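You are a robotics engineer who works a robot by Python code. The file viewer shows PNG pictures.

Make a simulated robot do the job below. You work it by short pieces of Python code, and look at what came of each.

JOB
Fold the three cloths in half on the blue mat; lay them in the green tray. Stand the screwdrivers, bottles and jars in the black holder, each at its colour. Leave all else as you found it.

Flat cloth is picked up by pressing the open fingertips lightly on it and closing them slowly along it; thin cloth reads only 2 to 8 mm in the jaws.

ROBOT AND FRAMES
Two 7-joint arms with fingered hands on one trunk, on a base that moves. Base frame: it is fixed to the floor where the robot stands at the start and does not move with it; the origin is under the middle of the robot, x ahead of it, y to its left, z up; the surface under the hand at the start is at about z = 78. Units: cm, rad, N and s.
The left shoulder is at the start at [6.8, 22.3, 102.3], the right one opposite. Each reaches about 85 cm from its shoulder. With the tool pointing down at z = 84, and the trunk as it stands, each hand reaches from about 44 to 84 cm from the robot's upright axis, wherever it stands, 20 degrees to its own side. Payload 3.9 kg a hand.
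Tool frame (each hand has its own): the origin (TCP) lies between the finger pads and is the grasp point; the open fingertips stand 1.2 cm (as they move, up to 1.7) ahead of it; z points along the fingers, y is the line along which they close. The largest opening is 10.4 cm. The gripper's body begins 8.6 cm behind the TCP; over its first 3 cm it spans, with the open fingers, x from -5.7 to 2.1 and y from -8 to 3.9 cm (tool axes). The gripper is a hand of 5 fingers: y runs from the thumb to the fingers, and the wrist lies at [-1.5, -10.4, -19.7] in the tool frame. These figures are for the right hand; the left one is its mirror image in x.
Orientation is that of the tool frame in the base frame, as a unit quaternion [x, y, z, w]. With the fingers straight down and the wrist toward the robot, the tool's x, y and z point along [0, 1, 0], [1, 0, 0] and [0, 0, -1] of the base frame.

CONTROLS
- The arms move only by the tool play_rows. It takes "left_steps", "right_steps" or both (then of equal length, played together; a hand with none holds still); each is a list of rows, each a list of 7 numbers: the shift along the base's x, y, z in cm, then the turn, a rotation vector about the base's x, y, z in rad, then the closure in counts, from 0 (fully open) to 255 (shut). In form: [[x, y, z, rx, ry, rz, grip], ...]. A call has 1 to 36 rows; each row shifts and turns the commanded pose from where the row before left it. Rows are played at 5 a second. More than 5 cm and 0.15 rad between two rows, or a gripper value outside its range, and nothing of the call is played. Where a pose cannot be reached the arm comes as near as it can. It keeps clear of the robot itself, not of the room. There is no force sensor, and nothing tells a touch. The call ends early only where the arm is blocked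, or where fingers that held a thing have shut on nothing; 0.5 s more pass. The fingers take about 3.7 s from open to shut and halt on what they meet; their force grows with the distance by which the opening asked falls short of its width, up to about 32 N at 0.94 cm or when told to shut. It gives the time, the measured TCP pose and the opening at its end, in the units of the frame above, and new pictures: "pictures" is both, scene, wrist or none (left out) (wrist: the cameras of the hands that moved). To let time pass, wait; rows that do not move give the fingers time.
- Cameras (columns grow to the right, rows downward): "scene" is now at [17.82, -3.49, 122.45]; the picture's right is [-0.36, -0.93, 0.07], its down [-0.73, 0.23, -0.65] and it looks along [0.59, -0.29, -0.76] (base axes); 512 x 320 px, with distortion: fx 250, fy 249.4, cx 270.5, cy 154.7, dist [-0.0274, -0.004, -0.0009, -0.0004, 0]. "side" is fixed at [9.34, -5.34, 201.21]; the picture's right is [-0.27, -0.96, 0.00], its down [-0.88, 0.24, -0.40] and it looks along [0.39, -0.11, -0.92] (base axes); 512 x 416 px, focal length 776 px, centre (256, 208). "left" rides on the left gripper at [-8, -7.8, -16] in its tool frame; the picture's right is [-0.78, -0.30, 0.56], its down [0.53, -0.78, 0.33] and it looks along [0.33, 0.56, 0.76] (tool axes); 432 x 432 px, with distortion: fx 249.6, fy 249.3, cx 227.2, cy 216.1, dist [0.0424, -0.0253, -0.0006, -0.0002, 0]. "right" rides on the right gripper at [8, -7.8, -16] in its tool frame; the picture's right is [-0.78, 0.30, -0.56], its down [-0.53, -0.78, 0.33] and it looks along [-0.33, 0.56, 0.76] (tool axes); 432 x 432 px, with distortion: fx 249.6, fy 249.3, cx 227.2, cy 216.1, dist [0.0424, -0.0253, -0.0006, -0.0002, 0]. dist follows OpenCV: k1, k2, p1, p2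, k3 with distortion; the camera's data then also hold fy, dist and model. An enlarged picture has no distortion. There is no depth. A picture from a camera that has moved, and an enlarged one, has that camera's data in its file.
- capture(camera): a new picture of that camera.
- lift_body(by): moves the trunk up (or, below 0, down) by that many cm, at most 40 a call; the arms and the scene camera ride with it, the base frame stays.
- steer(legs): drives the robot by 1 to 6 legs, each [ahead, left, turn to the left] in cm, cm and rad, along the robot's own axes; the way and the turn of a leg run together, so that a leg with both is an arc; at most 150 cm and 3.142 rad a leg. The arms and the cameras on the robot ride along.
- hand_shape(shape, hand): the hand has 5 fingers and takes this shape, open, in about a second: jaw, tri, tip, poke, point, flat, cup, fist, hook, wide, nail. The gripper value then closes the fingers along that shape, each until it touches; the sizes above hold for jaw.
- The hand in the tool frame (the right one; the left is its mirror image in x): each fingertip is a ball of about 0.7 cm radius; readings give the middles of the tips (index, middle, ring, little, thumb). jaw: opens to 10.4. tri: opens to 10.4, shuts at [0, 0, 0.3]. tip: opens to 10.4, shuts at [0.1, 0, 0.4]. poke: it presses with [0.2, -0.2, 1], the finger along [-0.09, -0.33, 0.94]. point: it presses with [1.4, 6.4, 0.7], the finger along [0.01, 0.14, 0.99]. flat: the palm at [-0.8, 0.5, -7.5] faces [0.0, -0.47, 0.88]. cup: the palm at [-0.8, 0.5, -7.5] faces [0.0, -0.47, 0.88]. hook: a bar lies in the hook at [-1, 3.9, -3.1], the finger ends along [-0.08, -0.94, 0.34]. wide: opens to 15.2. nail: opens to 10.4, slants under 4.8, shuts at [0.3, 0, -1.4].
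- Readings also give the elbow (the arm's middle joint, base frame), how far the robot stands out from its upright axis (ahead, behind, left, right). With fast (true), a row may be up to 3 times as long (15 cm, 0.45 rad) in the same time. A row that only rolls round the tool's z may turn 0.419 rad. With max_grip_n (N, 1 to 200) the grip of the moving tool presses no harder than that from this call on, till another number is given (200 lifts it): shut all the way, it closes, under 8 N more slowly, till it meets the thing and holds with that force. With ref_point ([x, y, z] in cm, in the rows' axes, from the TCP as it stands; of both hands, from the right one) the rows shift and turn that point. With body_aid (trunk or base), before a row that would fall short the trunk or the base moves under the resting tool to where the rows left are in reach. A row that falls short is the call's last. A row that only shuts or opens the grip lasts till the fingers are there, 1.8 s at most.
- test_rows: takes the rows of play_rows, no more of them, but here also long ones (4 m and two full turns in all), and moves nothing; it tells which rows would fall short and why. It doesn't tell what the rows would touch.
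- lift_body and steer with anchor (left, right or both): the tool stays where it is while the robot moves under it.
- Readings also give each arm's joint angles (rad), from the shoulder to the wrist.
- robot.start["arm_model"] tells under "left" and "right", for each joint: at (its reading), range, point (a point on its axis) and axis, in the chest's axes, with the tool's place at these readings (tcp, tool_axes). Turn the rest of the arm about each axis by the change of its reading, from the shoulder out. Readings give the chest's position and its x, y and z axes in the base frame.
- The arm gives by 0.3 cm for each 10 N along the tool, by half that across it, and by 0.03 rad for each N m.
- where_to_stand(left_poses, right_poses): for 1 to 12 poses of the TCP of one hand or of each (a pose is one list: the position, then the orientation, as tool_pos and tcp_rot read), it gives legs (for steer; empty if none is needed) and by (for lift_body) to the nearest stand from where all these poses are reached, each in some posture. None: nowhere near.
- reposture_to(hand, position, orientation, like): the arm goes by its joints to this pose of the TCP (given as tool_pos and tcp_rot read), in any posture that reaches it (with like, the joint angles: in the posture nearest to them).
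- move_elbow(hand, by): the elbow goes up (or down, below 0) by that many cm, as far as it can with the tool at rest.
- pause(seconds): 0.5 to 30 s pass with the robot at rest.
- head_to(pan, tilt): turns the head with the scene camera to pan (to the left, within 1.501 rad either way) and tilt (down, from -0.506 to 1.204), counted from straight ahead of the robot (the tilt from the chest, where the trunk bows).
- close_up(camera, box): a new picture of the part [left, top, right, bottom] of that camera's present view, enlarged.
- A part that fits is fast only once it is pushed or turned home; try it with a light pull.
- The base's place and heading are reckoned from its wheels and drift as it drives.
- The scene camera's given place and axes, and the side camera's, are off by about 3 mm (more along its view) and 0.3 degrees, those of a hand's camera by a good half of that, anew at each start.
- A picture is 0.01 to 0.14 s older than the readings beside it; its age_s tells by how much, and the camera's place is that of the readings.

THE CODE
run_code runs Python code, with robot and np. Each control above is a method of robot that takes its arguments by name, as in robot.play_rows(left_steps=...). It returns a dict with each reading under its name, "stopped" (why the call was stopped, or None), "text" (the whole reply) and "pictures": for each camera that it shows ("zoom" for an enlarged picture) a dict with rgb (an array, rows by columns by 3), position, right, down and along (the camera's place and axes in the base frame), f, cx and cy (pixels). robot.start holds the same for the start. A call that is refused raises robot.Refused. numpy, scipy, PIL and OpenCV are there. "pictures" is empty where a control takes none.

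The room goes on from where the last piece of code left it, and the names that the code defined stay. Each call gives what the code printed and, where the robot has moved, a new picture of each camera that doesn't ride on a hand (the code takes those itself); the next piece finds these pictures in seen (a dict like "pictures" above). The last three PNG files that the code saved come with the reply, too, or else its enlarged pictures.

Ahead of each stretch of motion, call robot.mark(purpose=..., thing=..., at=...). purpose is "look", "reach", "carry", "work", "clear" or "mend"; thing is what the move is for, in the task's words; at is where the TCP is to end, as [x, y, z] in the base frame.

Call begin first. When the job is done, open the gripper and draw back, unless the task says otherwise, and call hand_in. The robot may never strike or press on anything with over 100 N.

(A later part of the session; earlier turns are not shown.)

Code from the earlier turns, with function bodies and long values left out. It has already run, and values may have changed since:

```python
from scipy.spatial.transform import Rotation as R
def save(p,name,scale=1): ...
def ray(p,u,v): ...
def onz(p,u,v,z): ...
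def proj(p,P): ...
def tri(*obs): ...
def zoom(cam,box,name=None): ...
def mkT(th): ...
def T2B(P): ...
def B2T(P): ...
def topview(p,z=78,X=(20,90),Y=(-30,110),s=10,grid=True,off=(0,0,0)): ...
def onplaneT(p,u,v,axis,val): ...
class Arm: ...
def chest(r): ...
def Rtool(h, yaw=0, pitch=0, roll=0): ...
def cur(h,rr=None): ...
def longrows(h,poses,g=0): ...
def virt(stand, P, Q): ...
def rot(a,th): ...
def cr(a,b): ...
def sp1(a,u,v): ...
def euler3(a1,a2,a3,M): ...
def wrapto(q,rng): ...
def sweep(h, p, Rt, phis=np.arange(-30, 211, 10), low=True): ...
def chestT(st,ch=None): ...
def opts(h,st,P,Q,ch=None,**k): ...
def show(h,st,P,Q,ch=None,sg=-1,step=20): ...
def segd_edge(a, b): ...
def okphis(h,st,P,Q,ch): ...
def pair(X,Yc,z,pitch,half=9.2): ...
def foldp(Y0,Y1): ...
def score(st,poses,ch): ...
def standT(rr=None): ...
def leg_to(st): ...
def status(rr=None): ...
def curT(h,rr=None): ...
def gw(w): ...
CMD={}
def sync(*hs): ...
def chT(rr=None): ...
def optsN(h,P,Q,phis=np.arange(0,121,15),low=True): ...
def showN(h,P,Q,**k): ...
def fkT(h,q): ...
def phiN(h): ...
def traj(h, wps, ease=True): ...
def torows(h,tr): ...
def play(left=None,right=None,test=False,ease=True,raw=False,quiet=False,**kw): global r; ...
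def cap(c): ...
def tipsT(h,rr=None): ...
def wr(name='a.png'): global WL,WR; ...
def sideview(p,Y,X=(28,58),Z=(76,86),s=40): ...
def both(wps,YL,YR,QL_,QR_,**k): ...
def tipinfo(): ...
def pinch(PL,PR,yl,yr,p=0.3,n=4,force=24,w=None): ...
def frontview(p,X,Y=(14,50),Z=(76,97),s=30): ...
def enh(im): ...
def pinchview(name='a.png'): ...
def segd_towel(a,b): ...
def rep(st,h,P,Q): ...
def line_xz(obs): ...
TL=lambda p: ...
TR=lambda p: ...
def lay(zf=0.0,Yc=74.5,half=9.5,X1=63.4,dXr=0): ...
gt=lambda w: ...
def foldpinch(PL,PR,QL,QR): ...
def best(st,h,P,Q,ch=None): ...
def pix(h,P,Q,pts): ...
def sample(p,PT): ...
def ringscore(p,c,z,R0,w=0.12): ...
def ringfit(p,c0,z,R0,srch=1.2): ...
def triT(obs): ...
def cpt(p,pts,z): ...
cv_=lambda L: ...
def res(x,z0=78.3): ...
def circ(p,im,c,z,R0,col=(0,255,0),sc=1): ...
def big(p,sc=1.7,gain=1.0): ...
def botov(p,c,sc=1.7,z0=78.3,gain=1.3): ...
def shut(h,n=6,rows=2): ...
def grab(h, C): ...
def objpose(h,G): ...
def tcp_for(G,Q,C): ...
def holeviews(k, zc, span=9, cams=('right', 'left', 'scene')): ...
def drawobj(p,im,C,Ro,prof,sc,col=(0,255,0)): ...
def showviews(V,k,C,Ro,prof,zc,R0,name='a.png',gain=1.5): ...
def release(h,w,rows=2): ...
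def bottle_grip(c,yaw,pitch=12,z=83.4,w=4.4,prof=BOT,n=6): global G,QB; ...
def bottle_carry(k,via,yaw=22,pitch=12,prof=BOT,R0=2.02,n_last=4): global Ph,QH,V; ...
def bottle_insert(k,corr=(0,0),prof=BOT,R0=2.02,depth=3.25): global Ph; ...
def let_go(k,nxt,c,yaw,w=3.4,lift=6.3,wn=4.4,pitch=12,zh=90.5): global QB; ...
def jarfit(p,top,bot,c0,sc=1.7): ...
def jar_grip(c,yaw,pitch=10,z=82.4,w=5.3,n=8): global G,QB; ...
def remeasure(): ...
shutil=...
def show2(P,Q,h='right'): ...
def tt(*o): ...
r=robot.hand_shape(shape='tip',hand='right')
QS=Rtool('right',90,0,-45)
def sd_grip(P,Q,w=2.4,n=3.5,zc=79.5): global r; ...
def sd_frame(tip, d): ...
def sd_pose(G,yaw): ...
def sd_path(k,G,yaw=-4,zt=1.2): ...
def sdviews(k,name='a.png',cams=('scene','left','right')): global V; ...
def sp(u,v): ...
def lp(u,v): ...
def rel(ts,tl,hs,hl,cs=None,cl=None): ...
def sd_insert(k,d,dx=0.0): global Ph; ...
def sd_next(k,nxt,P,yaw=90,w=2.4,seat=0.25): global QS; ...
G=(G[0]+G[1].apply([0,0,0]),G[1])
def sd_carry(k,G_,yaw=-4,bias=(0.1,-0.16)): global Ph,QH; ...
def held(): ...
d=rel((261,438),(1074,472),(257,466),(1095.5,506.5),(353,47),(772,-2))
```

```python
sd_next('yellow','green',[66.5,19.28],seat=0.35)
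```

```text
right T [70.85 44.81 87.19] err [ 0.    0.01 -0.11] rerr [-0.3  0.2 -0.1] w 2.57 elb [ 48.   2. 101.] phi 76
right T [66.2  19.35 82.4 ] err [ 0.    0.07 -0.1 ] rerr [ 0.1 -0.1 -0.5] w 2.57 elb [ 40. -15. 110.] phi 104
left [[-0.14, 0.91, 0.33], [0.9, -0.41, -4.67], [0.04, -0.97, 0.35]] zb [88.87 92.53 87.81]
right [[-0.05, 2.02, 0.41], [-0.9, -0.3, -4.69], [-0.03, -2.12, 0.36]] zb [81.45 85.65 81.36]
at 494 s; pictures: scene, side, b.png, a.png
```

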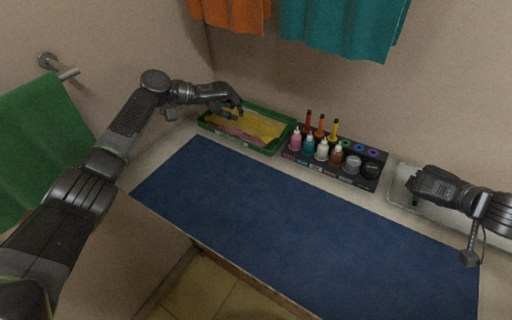

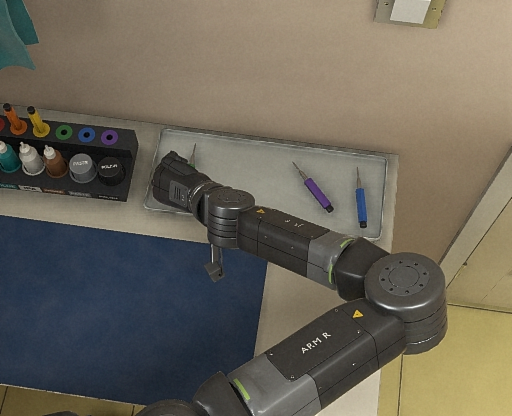

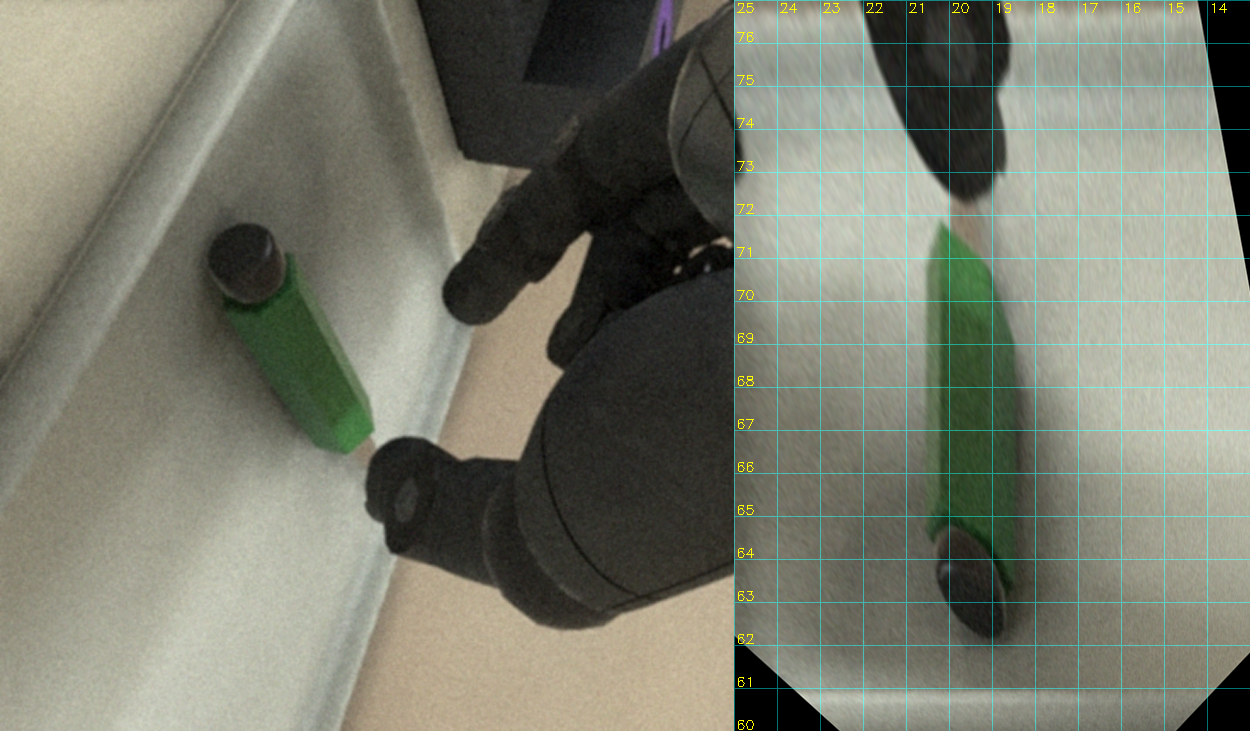

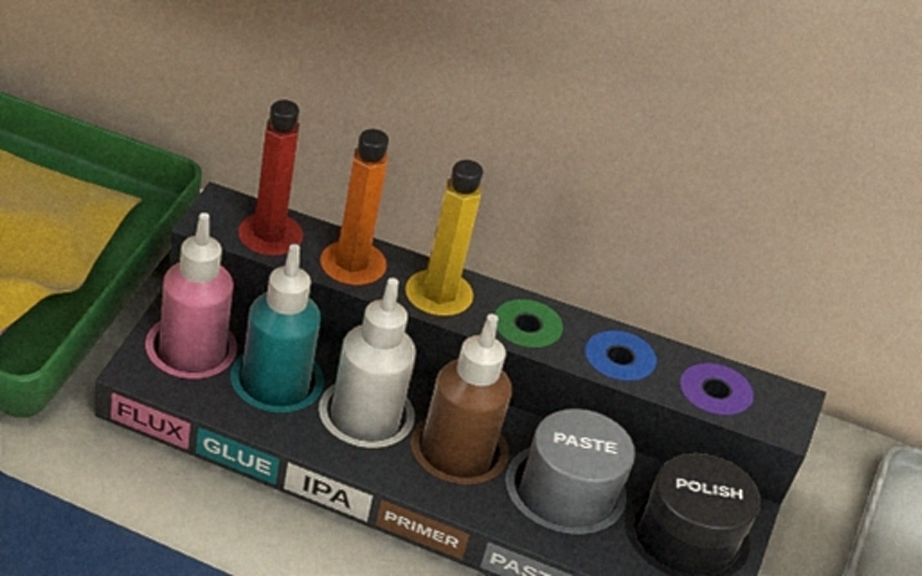

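```python
sd_grip([66.58,19.27],QS,zc=79.56)
shutil.copy('a.png','b.png')
if held(): sd_carry('green',G)
```

```text
right T [66.5  19.36 79.49] err [-0.08  0.09 -0.07] rerr [ 0.1 -0.1 -0.5] w 2.57 elb [ 40. -14. 109.] phi 104
left [[-0.14, 0.91, 0.33], [0.9, -0.41, -4.67], [0.04, -0.97, 0.35]] zb [88.89 92.55 87.83]
right [[-0.05, 2.02, 0.41], [-0.9, -0.3, -4.69], [-0.03, -2.12, 0.36]] zb [78.54 82.74 78.45]
right T [66.56 19.33 79.52] err [-0.02  0.06 -0.04] rerr [ 0.2 -0.2 -0.4] w 1.06 elb [ 40. -14. 109.] phi 104
tips [[0.03, 1.34, 0.45], [-0.91, -0.33, -5.32], [0.0, -1.36, 0.22]]
right T [66.58 19.27 80.84] err [-0.   -0.   -0.12] rerr [ 0.1 -0.1 -0.5] w 0.99 elb [ 40. -15. 109.] phi 104
[[0.15, 1.29, 0.52], [0.0, -1.36, 0.22]]
right T [70.84 40.81 92.35] err [-0.02 -0.04 -0.1 ] rerr [-0.3  0.2 -0.1] w 1.16 elb [ 48.  -2. 106.] phi 84
tip [71.04 41.25 84.55] hole [71.   41.49] [[0.12, 1.25, 0.37], [0.0, -1.36, 0.22]]
at 504 s; pictures: scene, side, b.png, a.png
```

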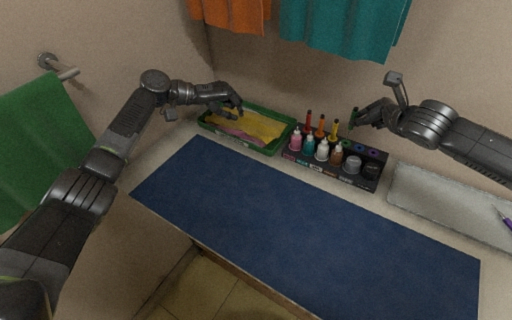

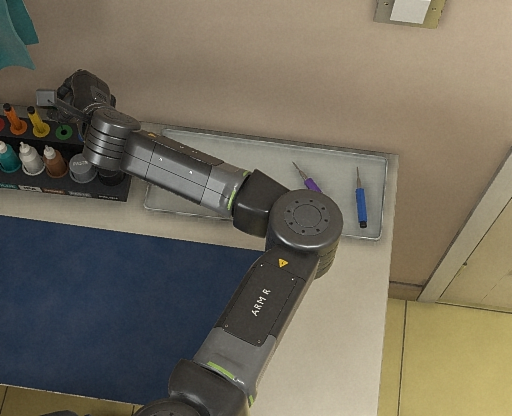

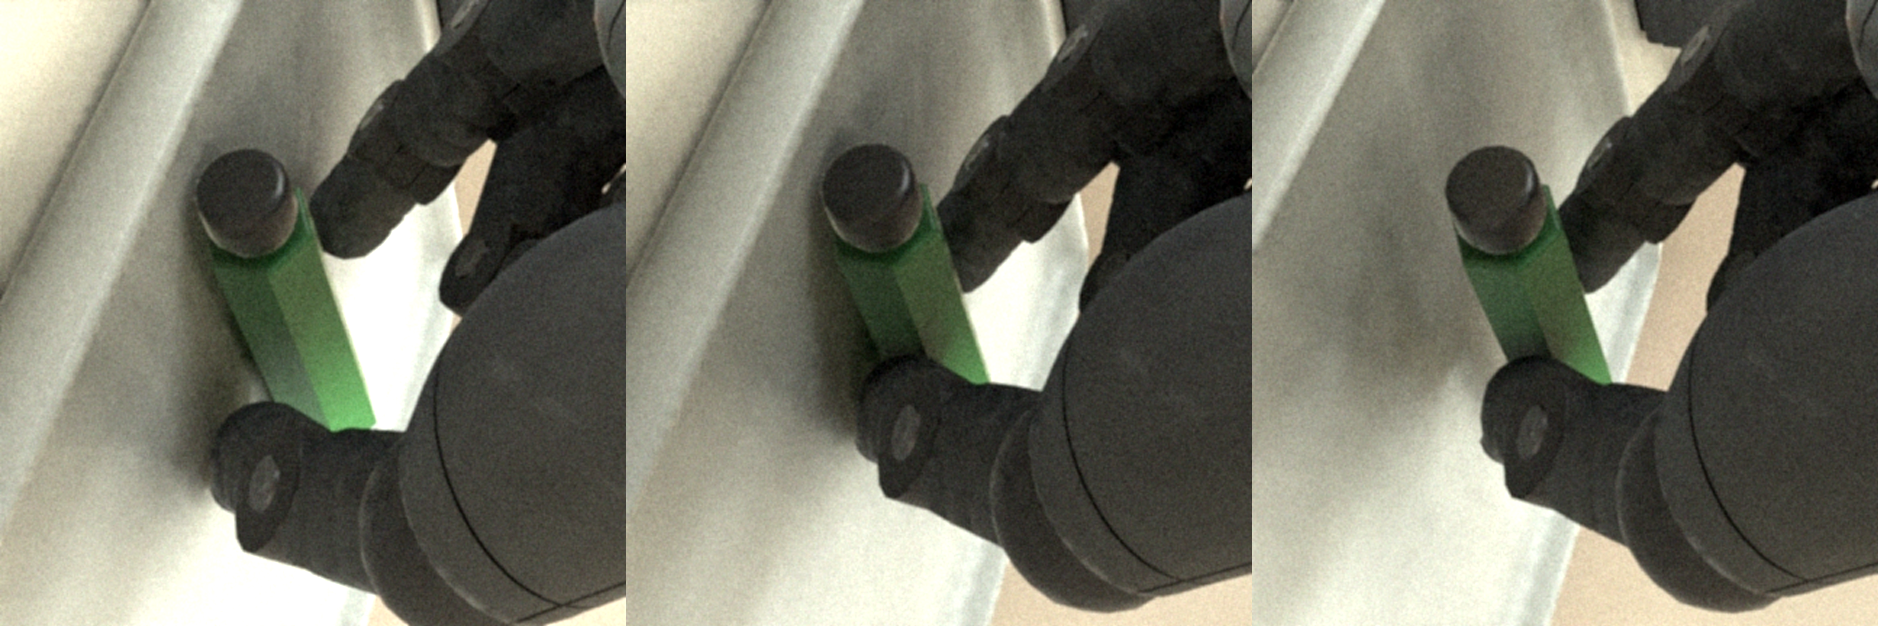

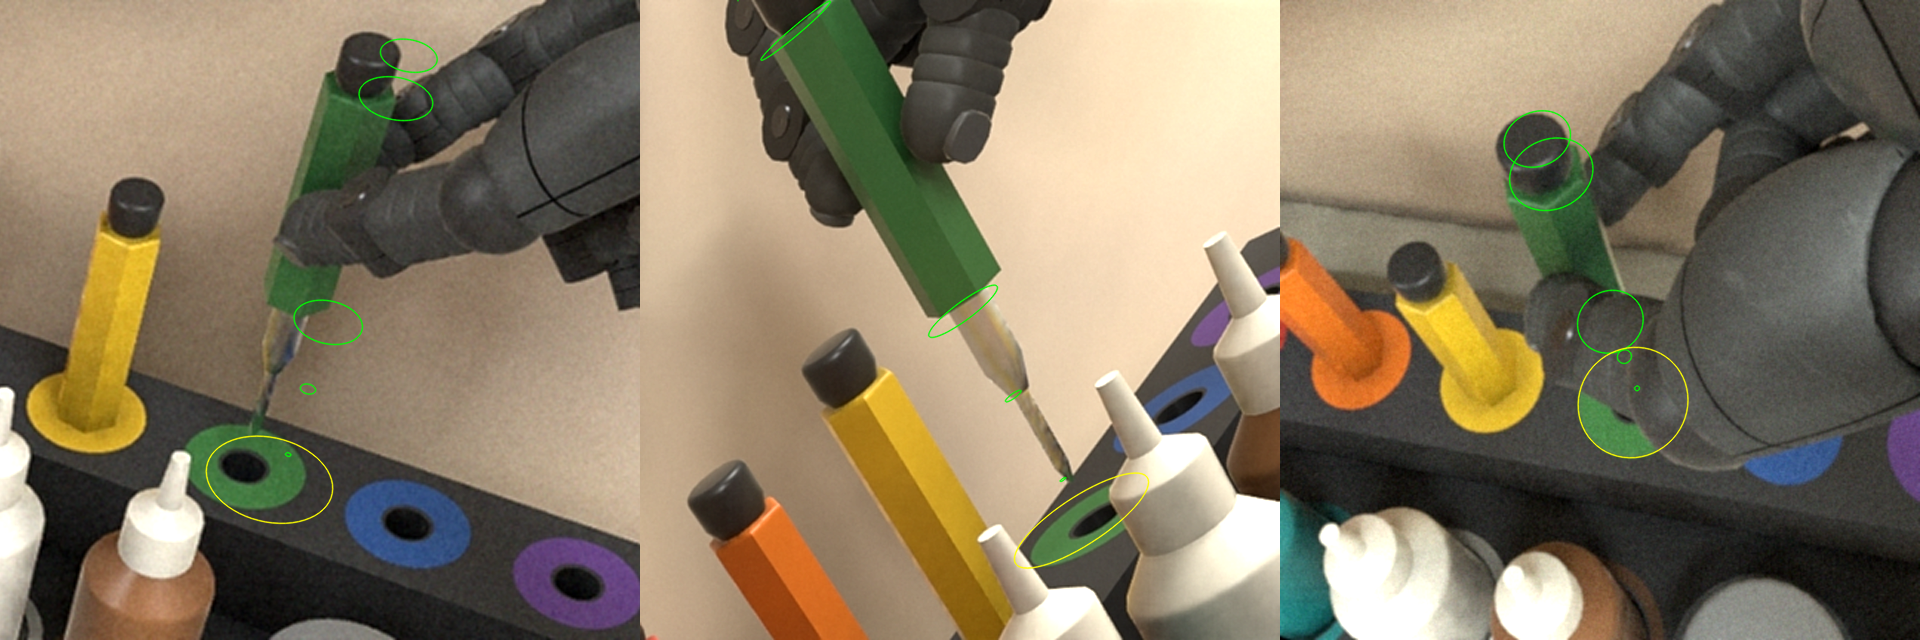

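```python
d=rel((252,437),(1071,480),(245,466),(1095,520))
if np.abs(d[:2]).max()<0.45: sd_insert('green',d)
```

```text
tip [70.42 42.04 84.95] hole [70.46 42.01 83.94] tip-hole [-0.03  0.03  1.01] [0.22 0.22 0.25 0.25]
right T [70.81 40.85 87.48] err [-0.09  0.03 -0.11] rerr [-0.2  0.1 -0.1] w 1.16 elb [ 48.  -1. 104.] phi 82
tip [71.02 41.31 79.68] hole [71.   41.49] [[0.12, 1.25, 0.37], [0.0, -1.36, 0.22]]
at 506 s; pictures: scene, side, a.png
```

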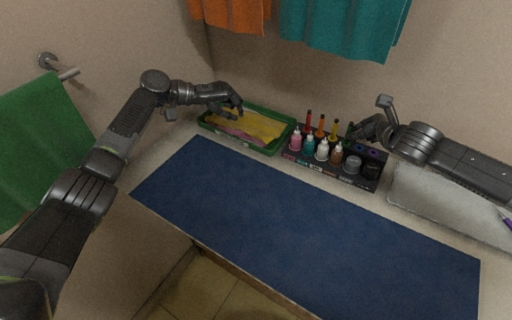

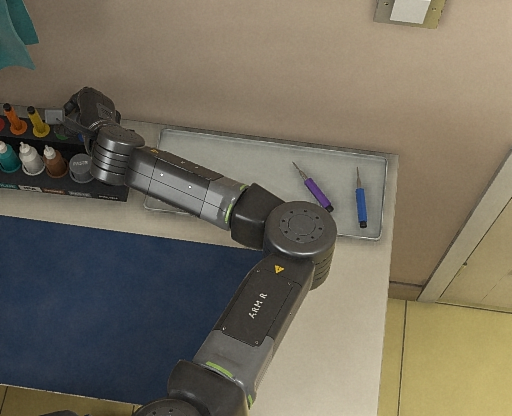

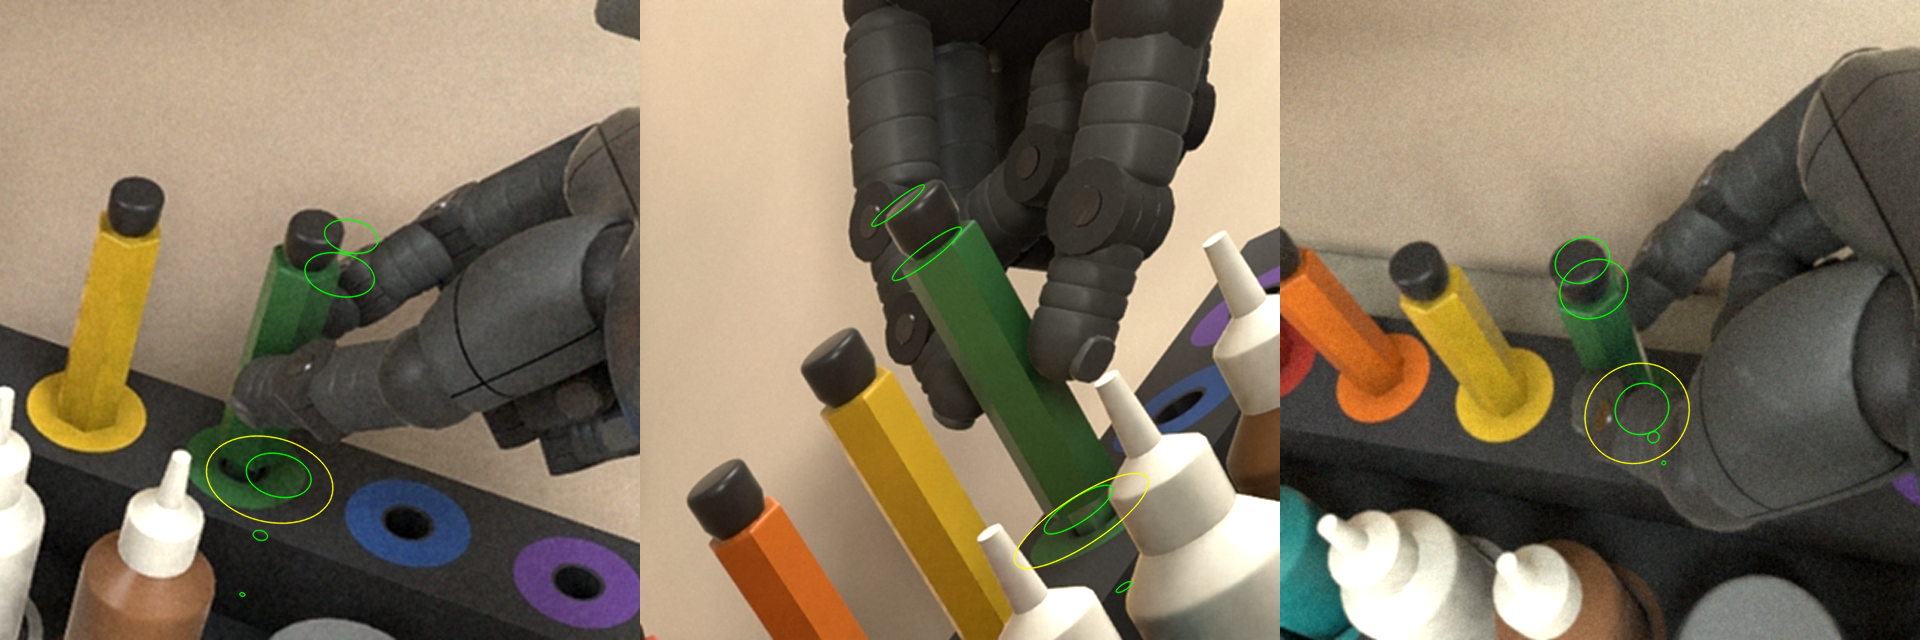

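```python
sd_next('green','blue',[66.15,-11.2],yaw=99.8,w=2.1,seat=0.3)
```

```text
right T [70.82 40.85 87.16] err [-0.08  0.02 -0.13] rerr [-0.2  0.1 -0.1] w 2.87 elb [ 48.  -1. 104.] phi 82
right T [ 65.78 -11.17  82.33] err [-0.07  0.03 -0.17] rerr [ 0.2 -0.2 -0.3] w 2.38 elb [ 28. -22. 111.] phi 100
left [[-0.14, 0.91, 0.33], [0.9, -0.41, -4.67], [0.04, -0.97, 0.35]] zb [88.9  92.56 87.84]
right [[-0.05, 1.81, 0.37], [-0.81, -0.36, -4.71], [0.02, -1.97, 0.28]] zb [81.41 85.52 81.31]
at 514 s; pictures: scene, side, b.png, a.png
```

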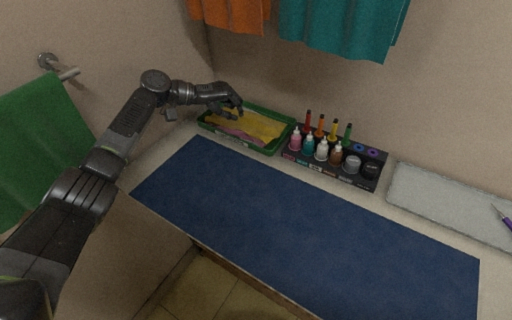

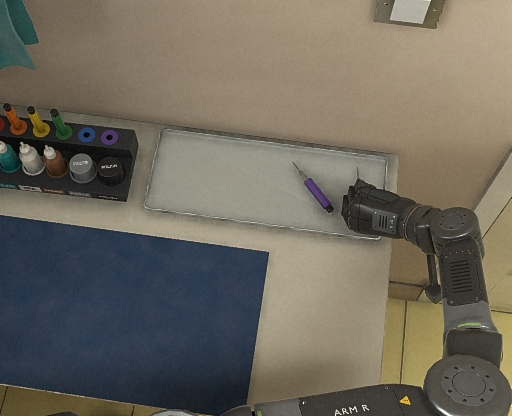

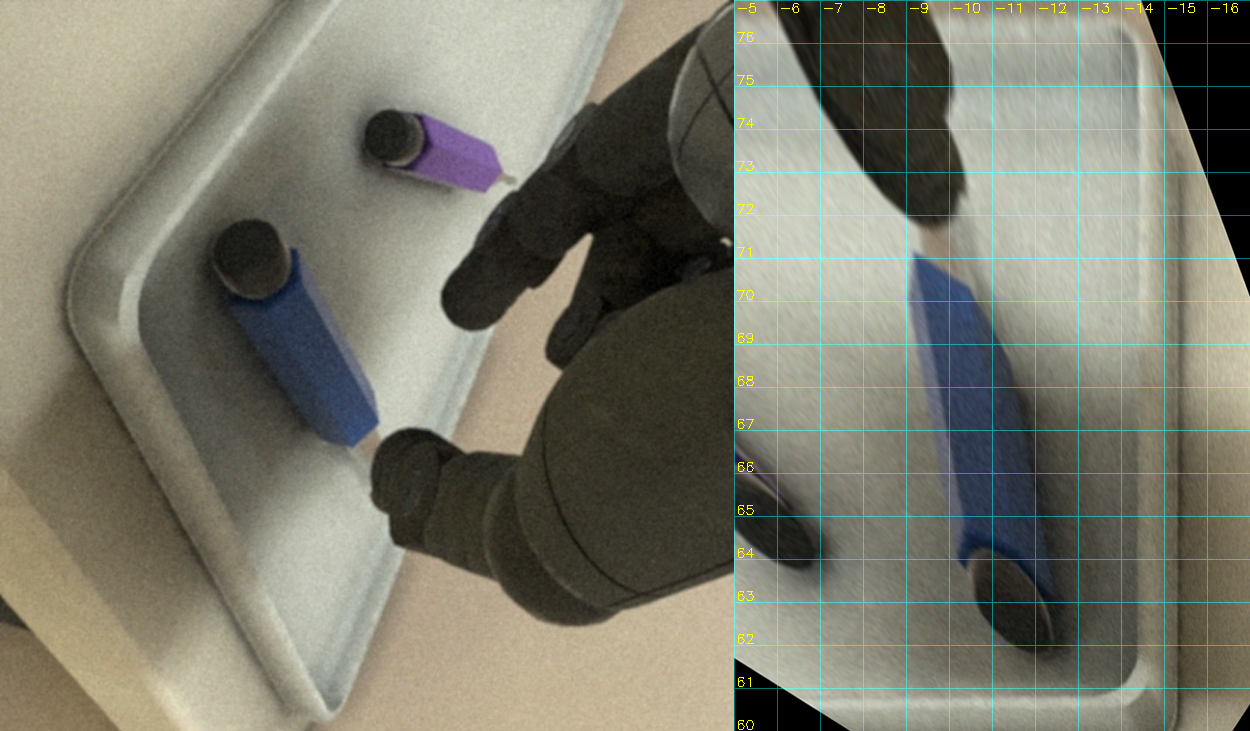

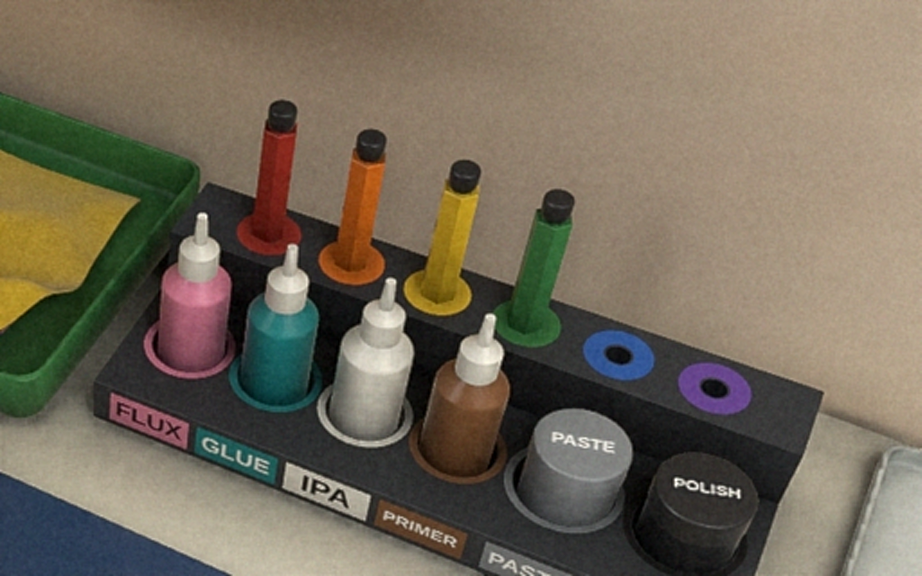

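```python
QS=Rtool('right',101,0,-45)
sd_grip([66.25,-11.1],QS,w=2.1,zc=79.6)
shutil.copy('a.png','b.png')
if held(): sd_carry('blue',G,bias=(0.17,-0.17))
```

```text
TEST ['right hand would fall short: row 3, 4 (row 3: joint 3, 5 at its end (1 is at the shoulder); short by 0.6 cm and 0.0 rad; another posture of the arm reaches the last pose; with body_aid the robot looks for a place from which the rows are in reach)']
Traceback (most recent call last):
  File "code170", line 2, in <module>
    sd_grip([66.25,-11.1],QS,w=2.1,zc=79.6)
    ~~~~~~~^^^^^^^^^^^^^^^^^^^^^^^^^^^^^^^^
  File "code154", line 4, in sd_grip
    play(right=[(4,P,Q,gt(w))]);tipinfo()
    ~~~~^^^^^^^^^^^^^^^^^^^^^^^
  File "code16", line 50, in play
    assert test,'not played'
           ^^^^
AssertionError: not played
at 514 s; pictures: scene, side
```

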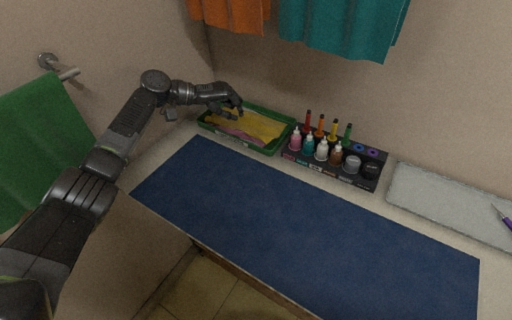

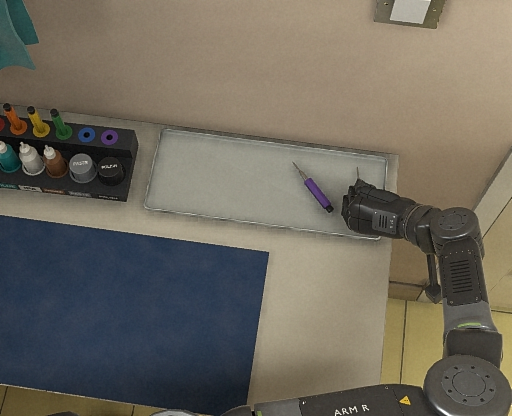

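```python
print(r['right_joint angles'])
for P,Q in [(CMD['right'][0],CMD['right'][1]),([66.25,-11.1,79.6],QS),([67.4,-3.9,79.6],Rtool('right',133.5,0,-45))]:
    o=optsN('right',P,Q,phis=[40,55,70,85,100])
    print(P)
    for ph,q,mg,e,d in o:
        if q[5]<0: print('    ',ph,q.round(2),'%.2f'%mg,e.round(0))
```

```text
[1.808, 1.709, -2.227, 1.356, 2.847, -0.824, -2.747]
[ 65.85 -11.2   82.5 ]
     40 [-0.06  0.85  0.69  1.34  1.65 -1.43 -2.23] 0.58 [ 26. -15.  93.]
     55 [-0.22  0.98  0.6   1.34  1.86 -1.26 -2.27] 0.74 [ 25. -18.  96.]
     70 [-0.39  1.11  0.54  1.34  2.09 -1.11 -2.34] 0.66 [ 25. -20. 100.]
     85 [-0.59  1.24  0.52  1.34  2.35 -0.97 -2.46] 0.51 [ 26. -22. 105.]
     100 [-0.93  1.38  0.63  1.34  2.65 -0.87 -2.62] 0.21 [ 27. -22. 109.]
[66.25, -11.1, 79.6]
     40 [-0.02  0.84  0.64  1.25  1.65 -1.42 -2.33] 0.59 [ 27. -14.  92.]
     55 [-0.15  0.96  0.52  1.25  1.86 -1.26 -2.36] 0.65 [ 26. -17.  95.]
     70 [-0.28  1.09  0.42  1.25  2.1  -1.12 -2.42] 0.58 [ 26. -19.  99.]
     85 [-0.42  1.23  0.32  1.25  2.36 -0.99 -2.54] 0.47 [ 27. -21. 103.]
     100 [-0.58  1.37  0.26  1.25  2.66 -0.9  -2.69] 0.20 [ 28. -21. 107.]
[67.4, -3.9, 79.6]
     40 [ 0.45  0.91  0.19  0.88  1.67 -1.79 -2.73] 0.21 [ 36. -12.  95.]
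     55 [ 0.44  1.02 -0.04  0.88  1.9  -1.68 -2.75] 0.25 [ 36. -14.  98.]
     70 [ 0.48  1.12 -0.32  0.88  2.14 -1.58 -2.8 ] 0.20 [ 36. -15. 100.]
     85 [ 0.61  1.22 -0.68  0.88  2.37 -1.49 -2.88] 0.12 [ 36. -16. 103.]
     100 [ 0.88  1.28 -1.17  0.88  2.62 -1.42 -2.97] 0.03 [ 37. -16. 106.]
at 514 s; pictures: none, as the robot has not moved
```

```python
for yaw,ro in [(101,-45),(96,-45),(92,-45),(101,-40),(101,-50),(96,-50),(96,-40)]:
    Q=Rtool('right',yaw,0,ro);t=robot.test_rows(right_steps=torows('right',traj('right',[(4,[66.25,-11.1,79.6],Q,None)])))
    print(yaw,ro,[str(v)[:70] for k,v in t.items() if 'short' in k])
q0=np.array(r['right_joint angles'])
for Pt in ([65.85,-11.2,82.5],[65.5,-11.2,86]):
  for ph in (70,85):
    q1=[q for _,q,mg,e,d in optsN('right',Pt,QS,phis=[ph]) if q[5]<0][0]
    print(Pt,ph,q1)
    for s in np.linspace(0,1,7):
        o=fkT('right',q0+(q1-q0)*s);print('   ',[np.round(x,1) for x in o if isinstance(x,np.ndarray) and x.shape==(3,)])
```

```text
101 -45 ['row 3, 4 (row 3: joint 3, 5 at its end (1 is at the shoulder); short b']
96 -45 []
92 -45 []
101 -40 ['row 4 (row 4: joint 3, 5 at its end (1 is at the shoulder); short by 0']
101 -50 ['row 3, 4 (row 3: joint 3, 5 at its end (1 is at the shoulder); short b']
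96 -50 ['row 3, 4 (row 3: joint 3, 5 at its end (1 is at the shoulder); short b']
96 -40 []
[65.85, -11.2, 82.5] 70 [-0.37  1.12  0.53  1.32  2.1  -1.13 -2.36]
    [array([ 65.6, -11.2,  82.5])]
    [array([68.8, -7.1, 86. ])]
    [array([70.6, -1.8, 87.2])]
    [array([71. ,  2.2, 86.8])]
    [array([70.5,  2.6, 85.5])]
    [array([69.1, -1.8, 83.8])]
    [array([ 65.9, -11.2,  82.5])]
[65.85, -11.2, 82.5] 85 [-0.57  1.25  0.5   1.32  2.36 -1.   -2.48]
    [array([ 65.6, -11.2,  82.5])]
    [array([68.1, -8.6, 85.2])]
    [array([69.7, -4.5, 85.9])]
    [array([70. , -1.3, 85.1])]
    [array([69.5, -0.7, 83.8])]
    [array([68.2, -4. , 82.6])]
    [array([ 65.9, -11.2,  82.5])]
[65.5, -11.2, 86] 70 [-0.47  1.15  0.65  1.39  2.11 -1.15 -2.29]
    [array([ 65.6, -11.2,  82.5])]
    [array([68.6, -6.8, 86.3])]
    [array([70.1, -1.3, 87.8])]
    [array([70.3,  2.7, 87.8])]
    [array([69.8,  2.9, 87.1])]
    [array([68.5, -1.8, 86.1])]
    [array([ 65.5, -11.2,  86. ])]
[65.5, -11.2, 86] 85 [-0.76  1.27  0.72  1.39  2.36 -1.01 -2.41]
    [array([ 65.6, -11.2,  82.5])]
    [array([68. , -8.2, 85.5])]
    [array([69.3, -3.8, 86.4])]
    [array([69.5, -0.5, 86. ])]
    [array([68.8, -0.2, 85.2])]
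    [array([67.5, -3.9, 84.8])]
    [array([ 65.5, -11.2,  86. ])]
at 514 s; pictures: scene, side
```

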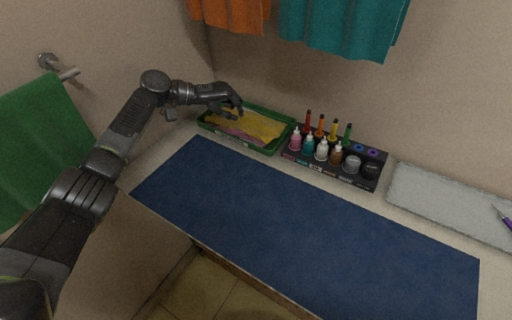

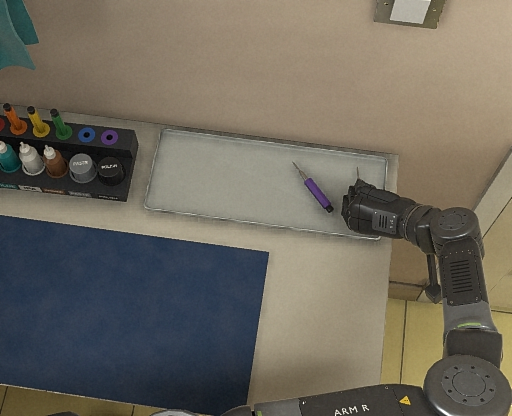

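```python
QS=Rtool('right',96,0,-43);Pg=np.array([66.25,-11.1,79.6])
keep=CMD['right']
Gb=(R.from_euler('y',-2,degrees=True).apply(G[0]),R.from_euler('y',-2,degrees=True)*G[1])
print(QS.apply(Gb[1].apply([0,0,-1])), QS.apply(G[1].apply([0,0,-1])))
CMD['right']=(Pg+[0,0,1.4],QS);QH_,Ph_,wp=sd_path('blue',G);CMD['right']=keep
t=robot.test_rows(right_steps=torows('right',traj('right',[(3,Pg,QS,None),(1,Pg+[0,0,1.4],QS,None)]+wp)));print(t['text'])
```

```text
[0.99 0.11 0.  ] [ 0.99  0.11 -0.03]
every row is in reach
right fingertips at the last pose, as now bent (base frame): [[81.4, 5.2, 92.2], [77.5, 2.4, 95.2], [76.5, 1.1, 94.6], [75.8, 0.0, 94.3], [78.1, 6.8, 92.3]]
at 514 s; pictures: scene, side
```

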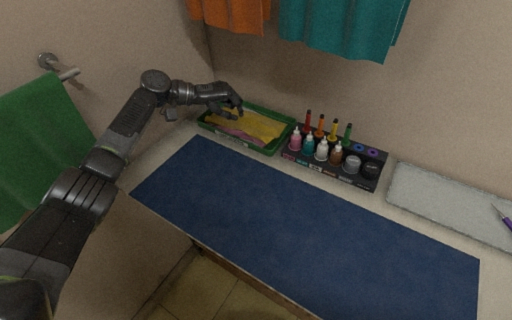

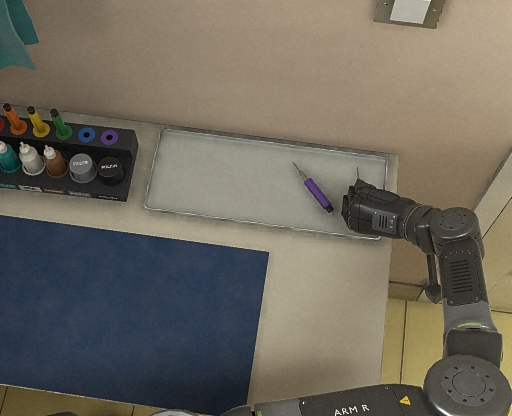

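```python
G0=G
sd_grip([66.25,-11.1],QS,w=2.1,zc=79.6)
print(r['right_joint angles'])
pd=zoom('side',[330,150,400,240],'b.png')
```

```text
right T [ 66.14 -11.02  79.55] err [-0.11  0.08 -0.05] rerr [ 0.1 -0.3 -0.5] w 2.38 elb [ 29. -22. 111.] phi 108
left [[-0.14, 0.91, 0.33], [0.9, -0.41, -4.67], [0.04, -0.97, 0.35]] zb [88.9  92.56 87.84]
right [[-0.05, 1.81, 0.37], [-0.81, -0.36, -4.71], [0.02, -1.97, 0.28]] zb [78.62 82.83 78.53]
right T [ 66.17 -10.99  79.52] err [-0.08  0.11 -0.08] rerr [ 0.1 -0.3 -0.4] w 1.06 elb [ 29. -22. 111.] phi 108
tips [[0.19, 1.23, 0.39], [-0.78, -0.38, -5.39], [0.05, -1.28, 0.34]]
right T [ 66.21 -10.97  80.84] err [-0.04  0.13 -0.16] rerr [ 0.1 -0.3 -0.4] w 1.06 elb [ 28. -22. 110.] phi 104
[[0.19, 1.23, 0.39], [0.05, -1.28, 0.34]]
[2.039, 1.714, -2.445, 1.37, 2.777, -0.75, -2.649]
at 519 s; pictures: scene, side, a.png, b.png
```

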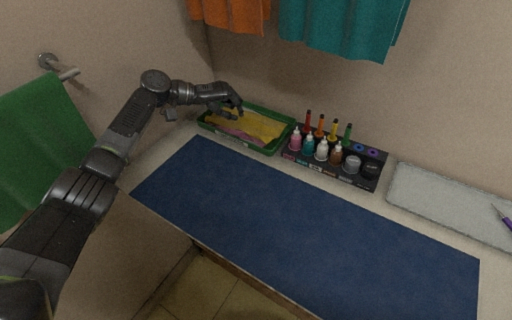

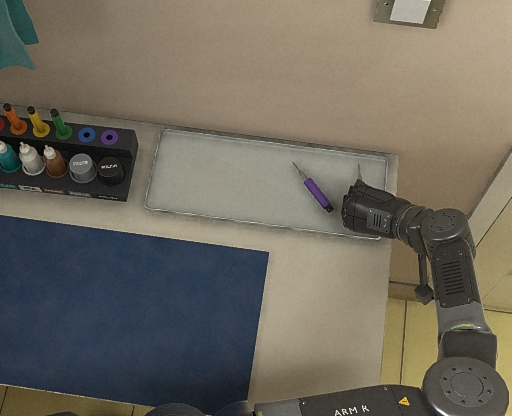

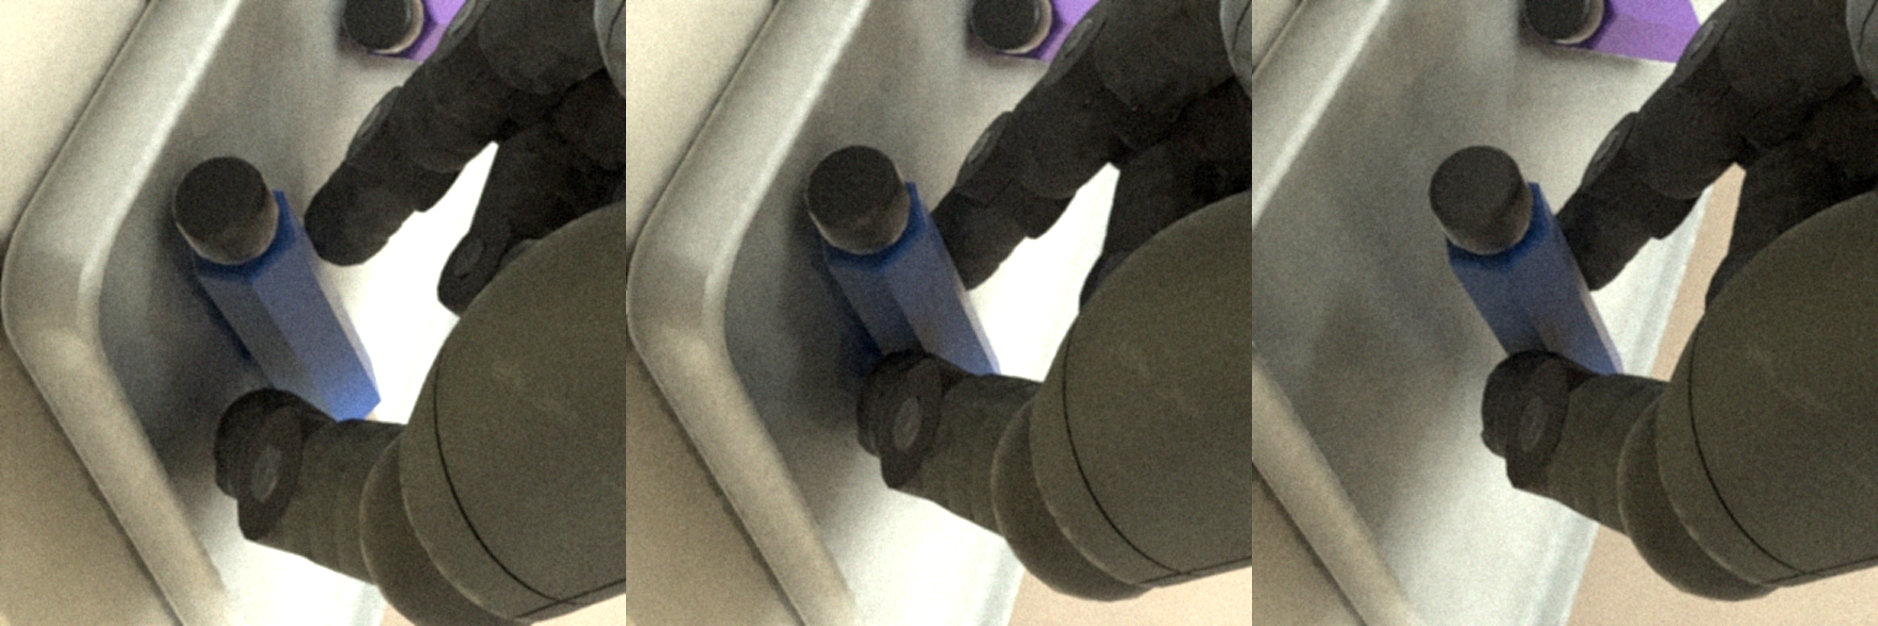

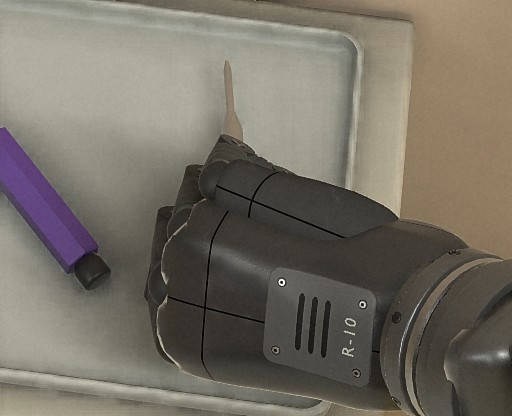

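```python
P,Q=curT('right');a=np.radians(10);dv=np.array([np.cos(a),np.sin(a),0]);nv=np.array([-np.sin(a),np.cos(a),0])
G=sd_frame(P+7.8*dv+0.21*nv+[0,0,-0.47],dv);print(G[0],G0[0])
sd_carry('blue',G,bias=(0.15,-0.17));print(r['right_joint angles'])
```

```text
[-5.32  0.81  5.67] [-5.19  0.21  5.84]
right T [70.97 36.92 92.28] err [-0.    0.06 -0.17] rerr [-0.4  0.6 -0.3] w 1.06 elb [ 48.  -5. 111.] phi 94
tip [71.13 37.32 84.47] hole [71.07 37.49] [[0.19, 1.23, 0.39], [0.05, -1.28, 0.34]]
[1.557, 0.885, -1.672, 1.691, 0.848, -0.642, 1.96]
at 525 s; pictures: scene, side, a.png
```

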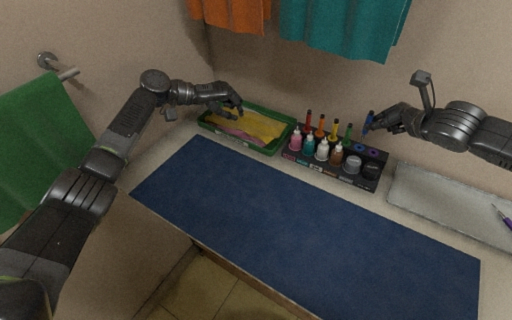

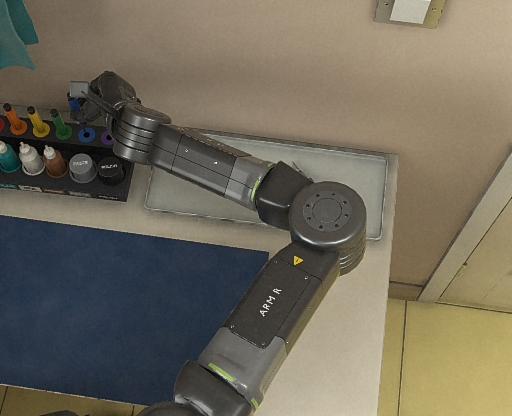

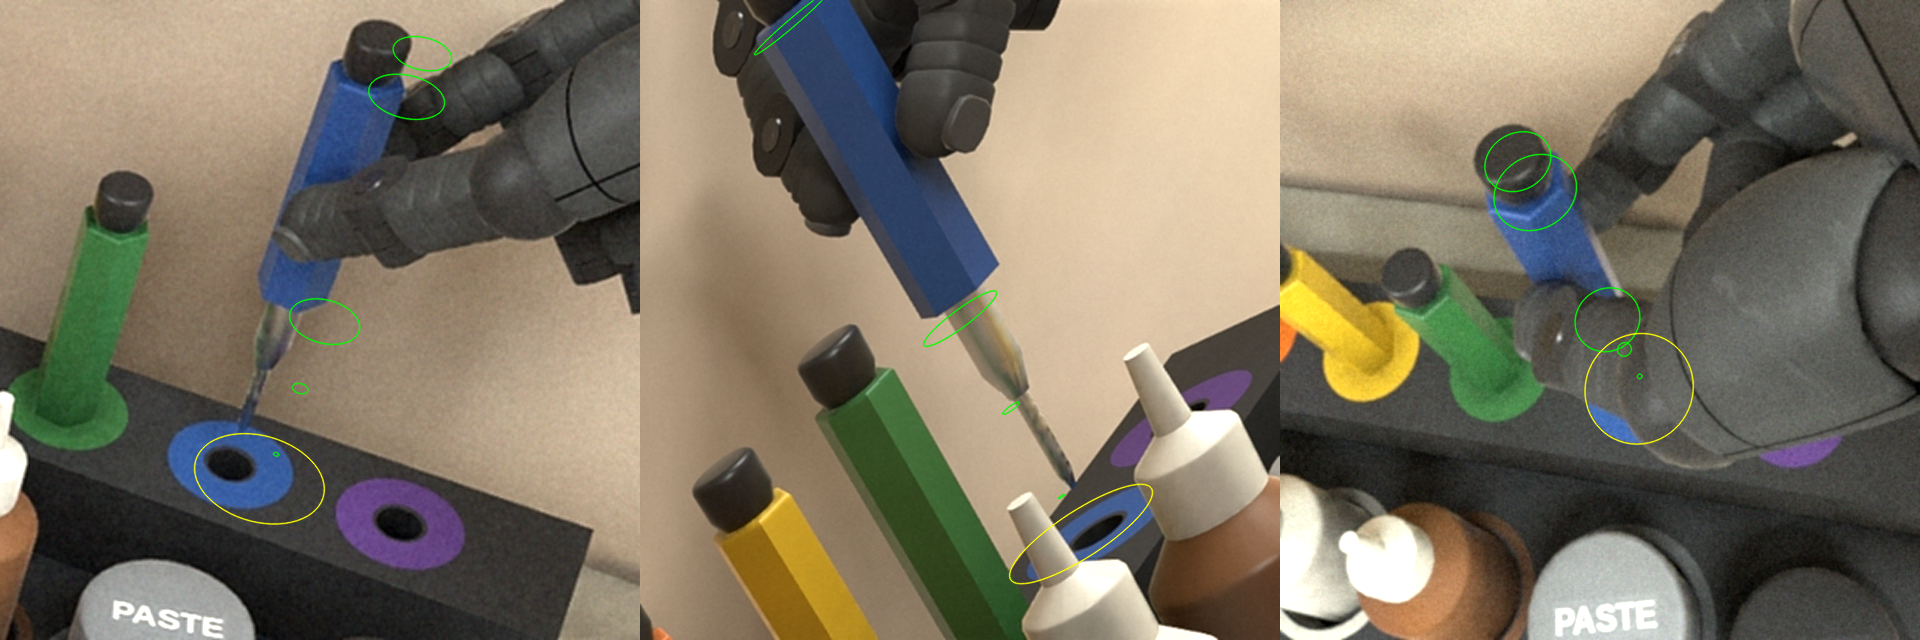

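```python
d=rel((241,432),(1075,489),(231,464),(1098,532),(286,300),(960,291))
if np.abs(d[:2]).max()<0.45: sd_insert('blue',d)
```

```text
tip [70.45 38.12 85.  ] hole [70.46 38.1  83.97] tip-hole [-0.02  0.02  1.03] [0.28 0.28 0.27 0.27]
axis [-0.07  0.06  4.38] tilt deg [-0.9  0.8]
right T [70.92 36.87 87.39] err [-0.07  0.03 -0.18] rerr [-0.4  0.6 -0.3] w 1.06 elb [ 48.  -4. 108.] phi 94
tip [71.08 37.27 79.58] hole [71.07 37.49] [[0.19, 1.23, 0.39], [0.05, -1.28, 0.34]]
at 527 s; pictures: scene, side, a.png
```

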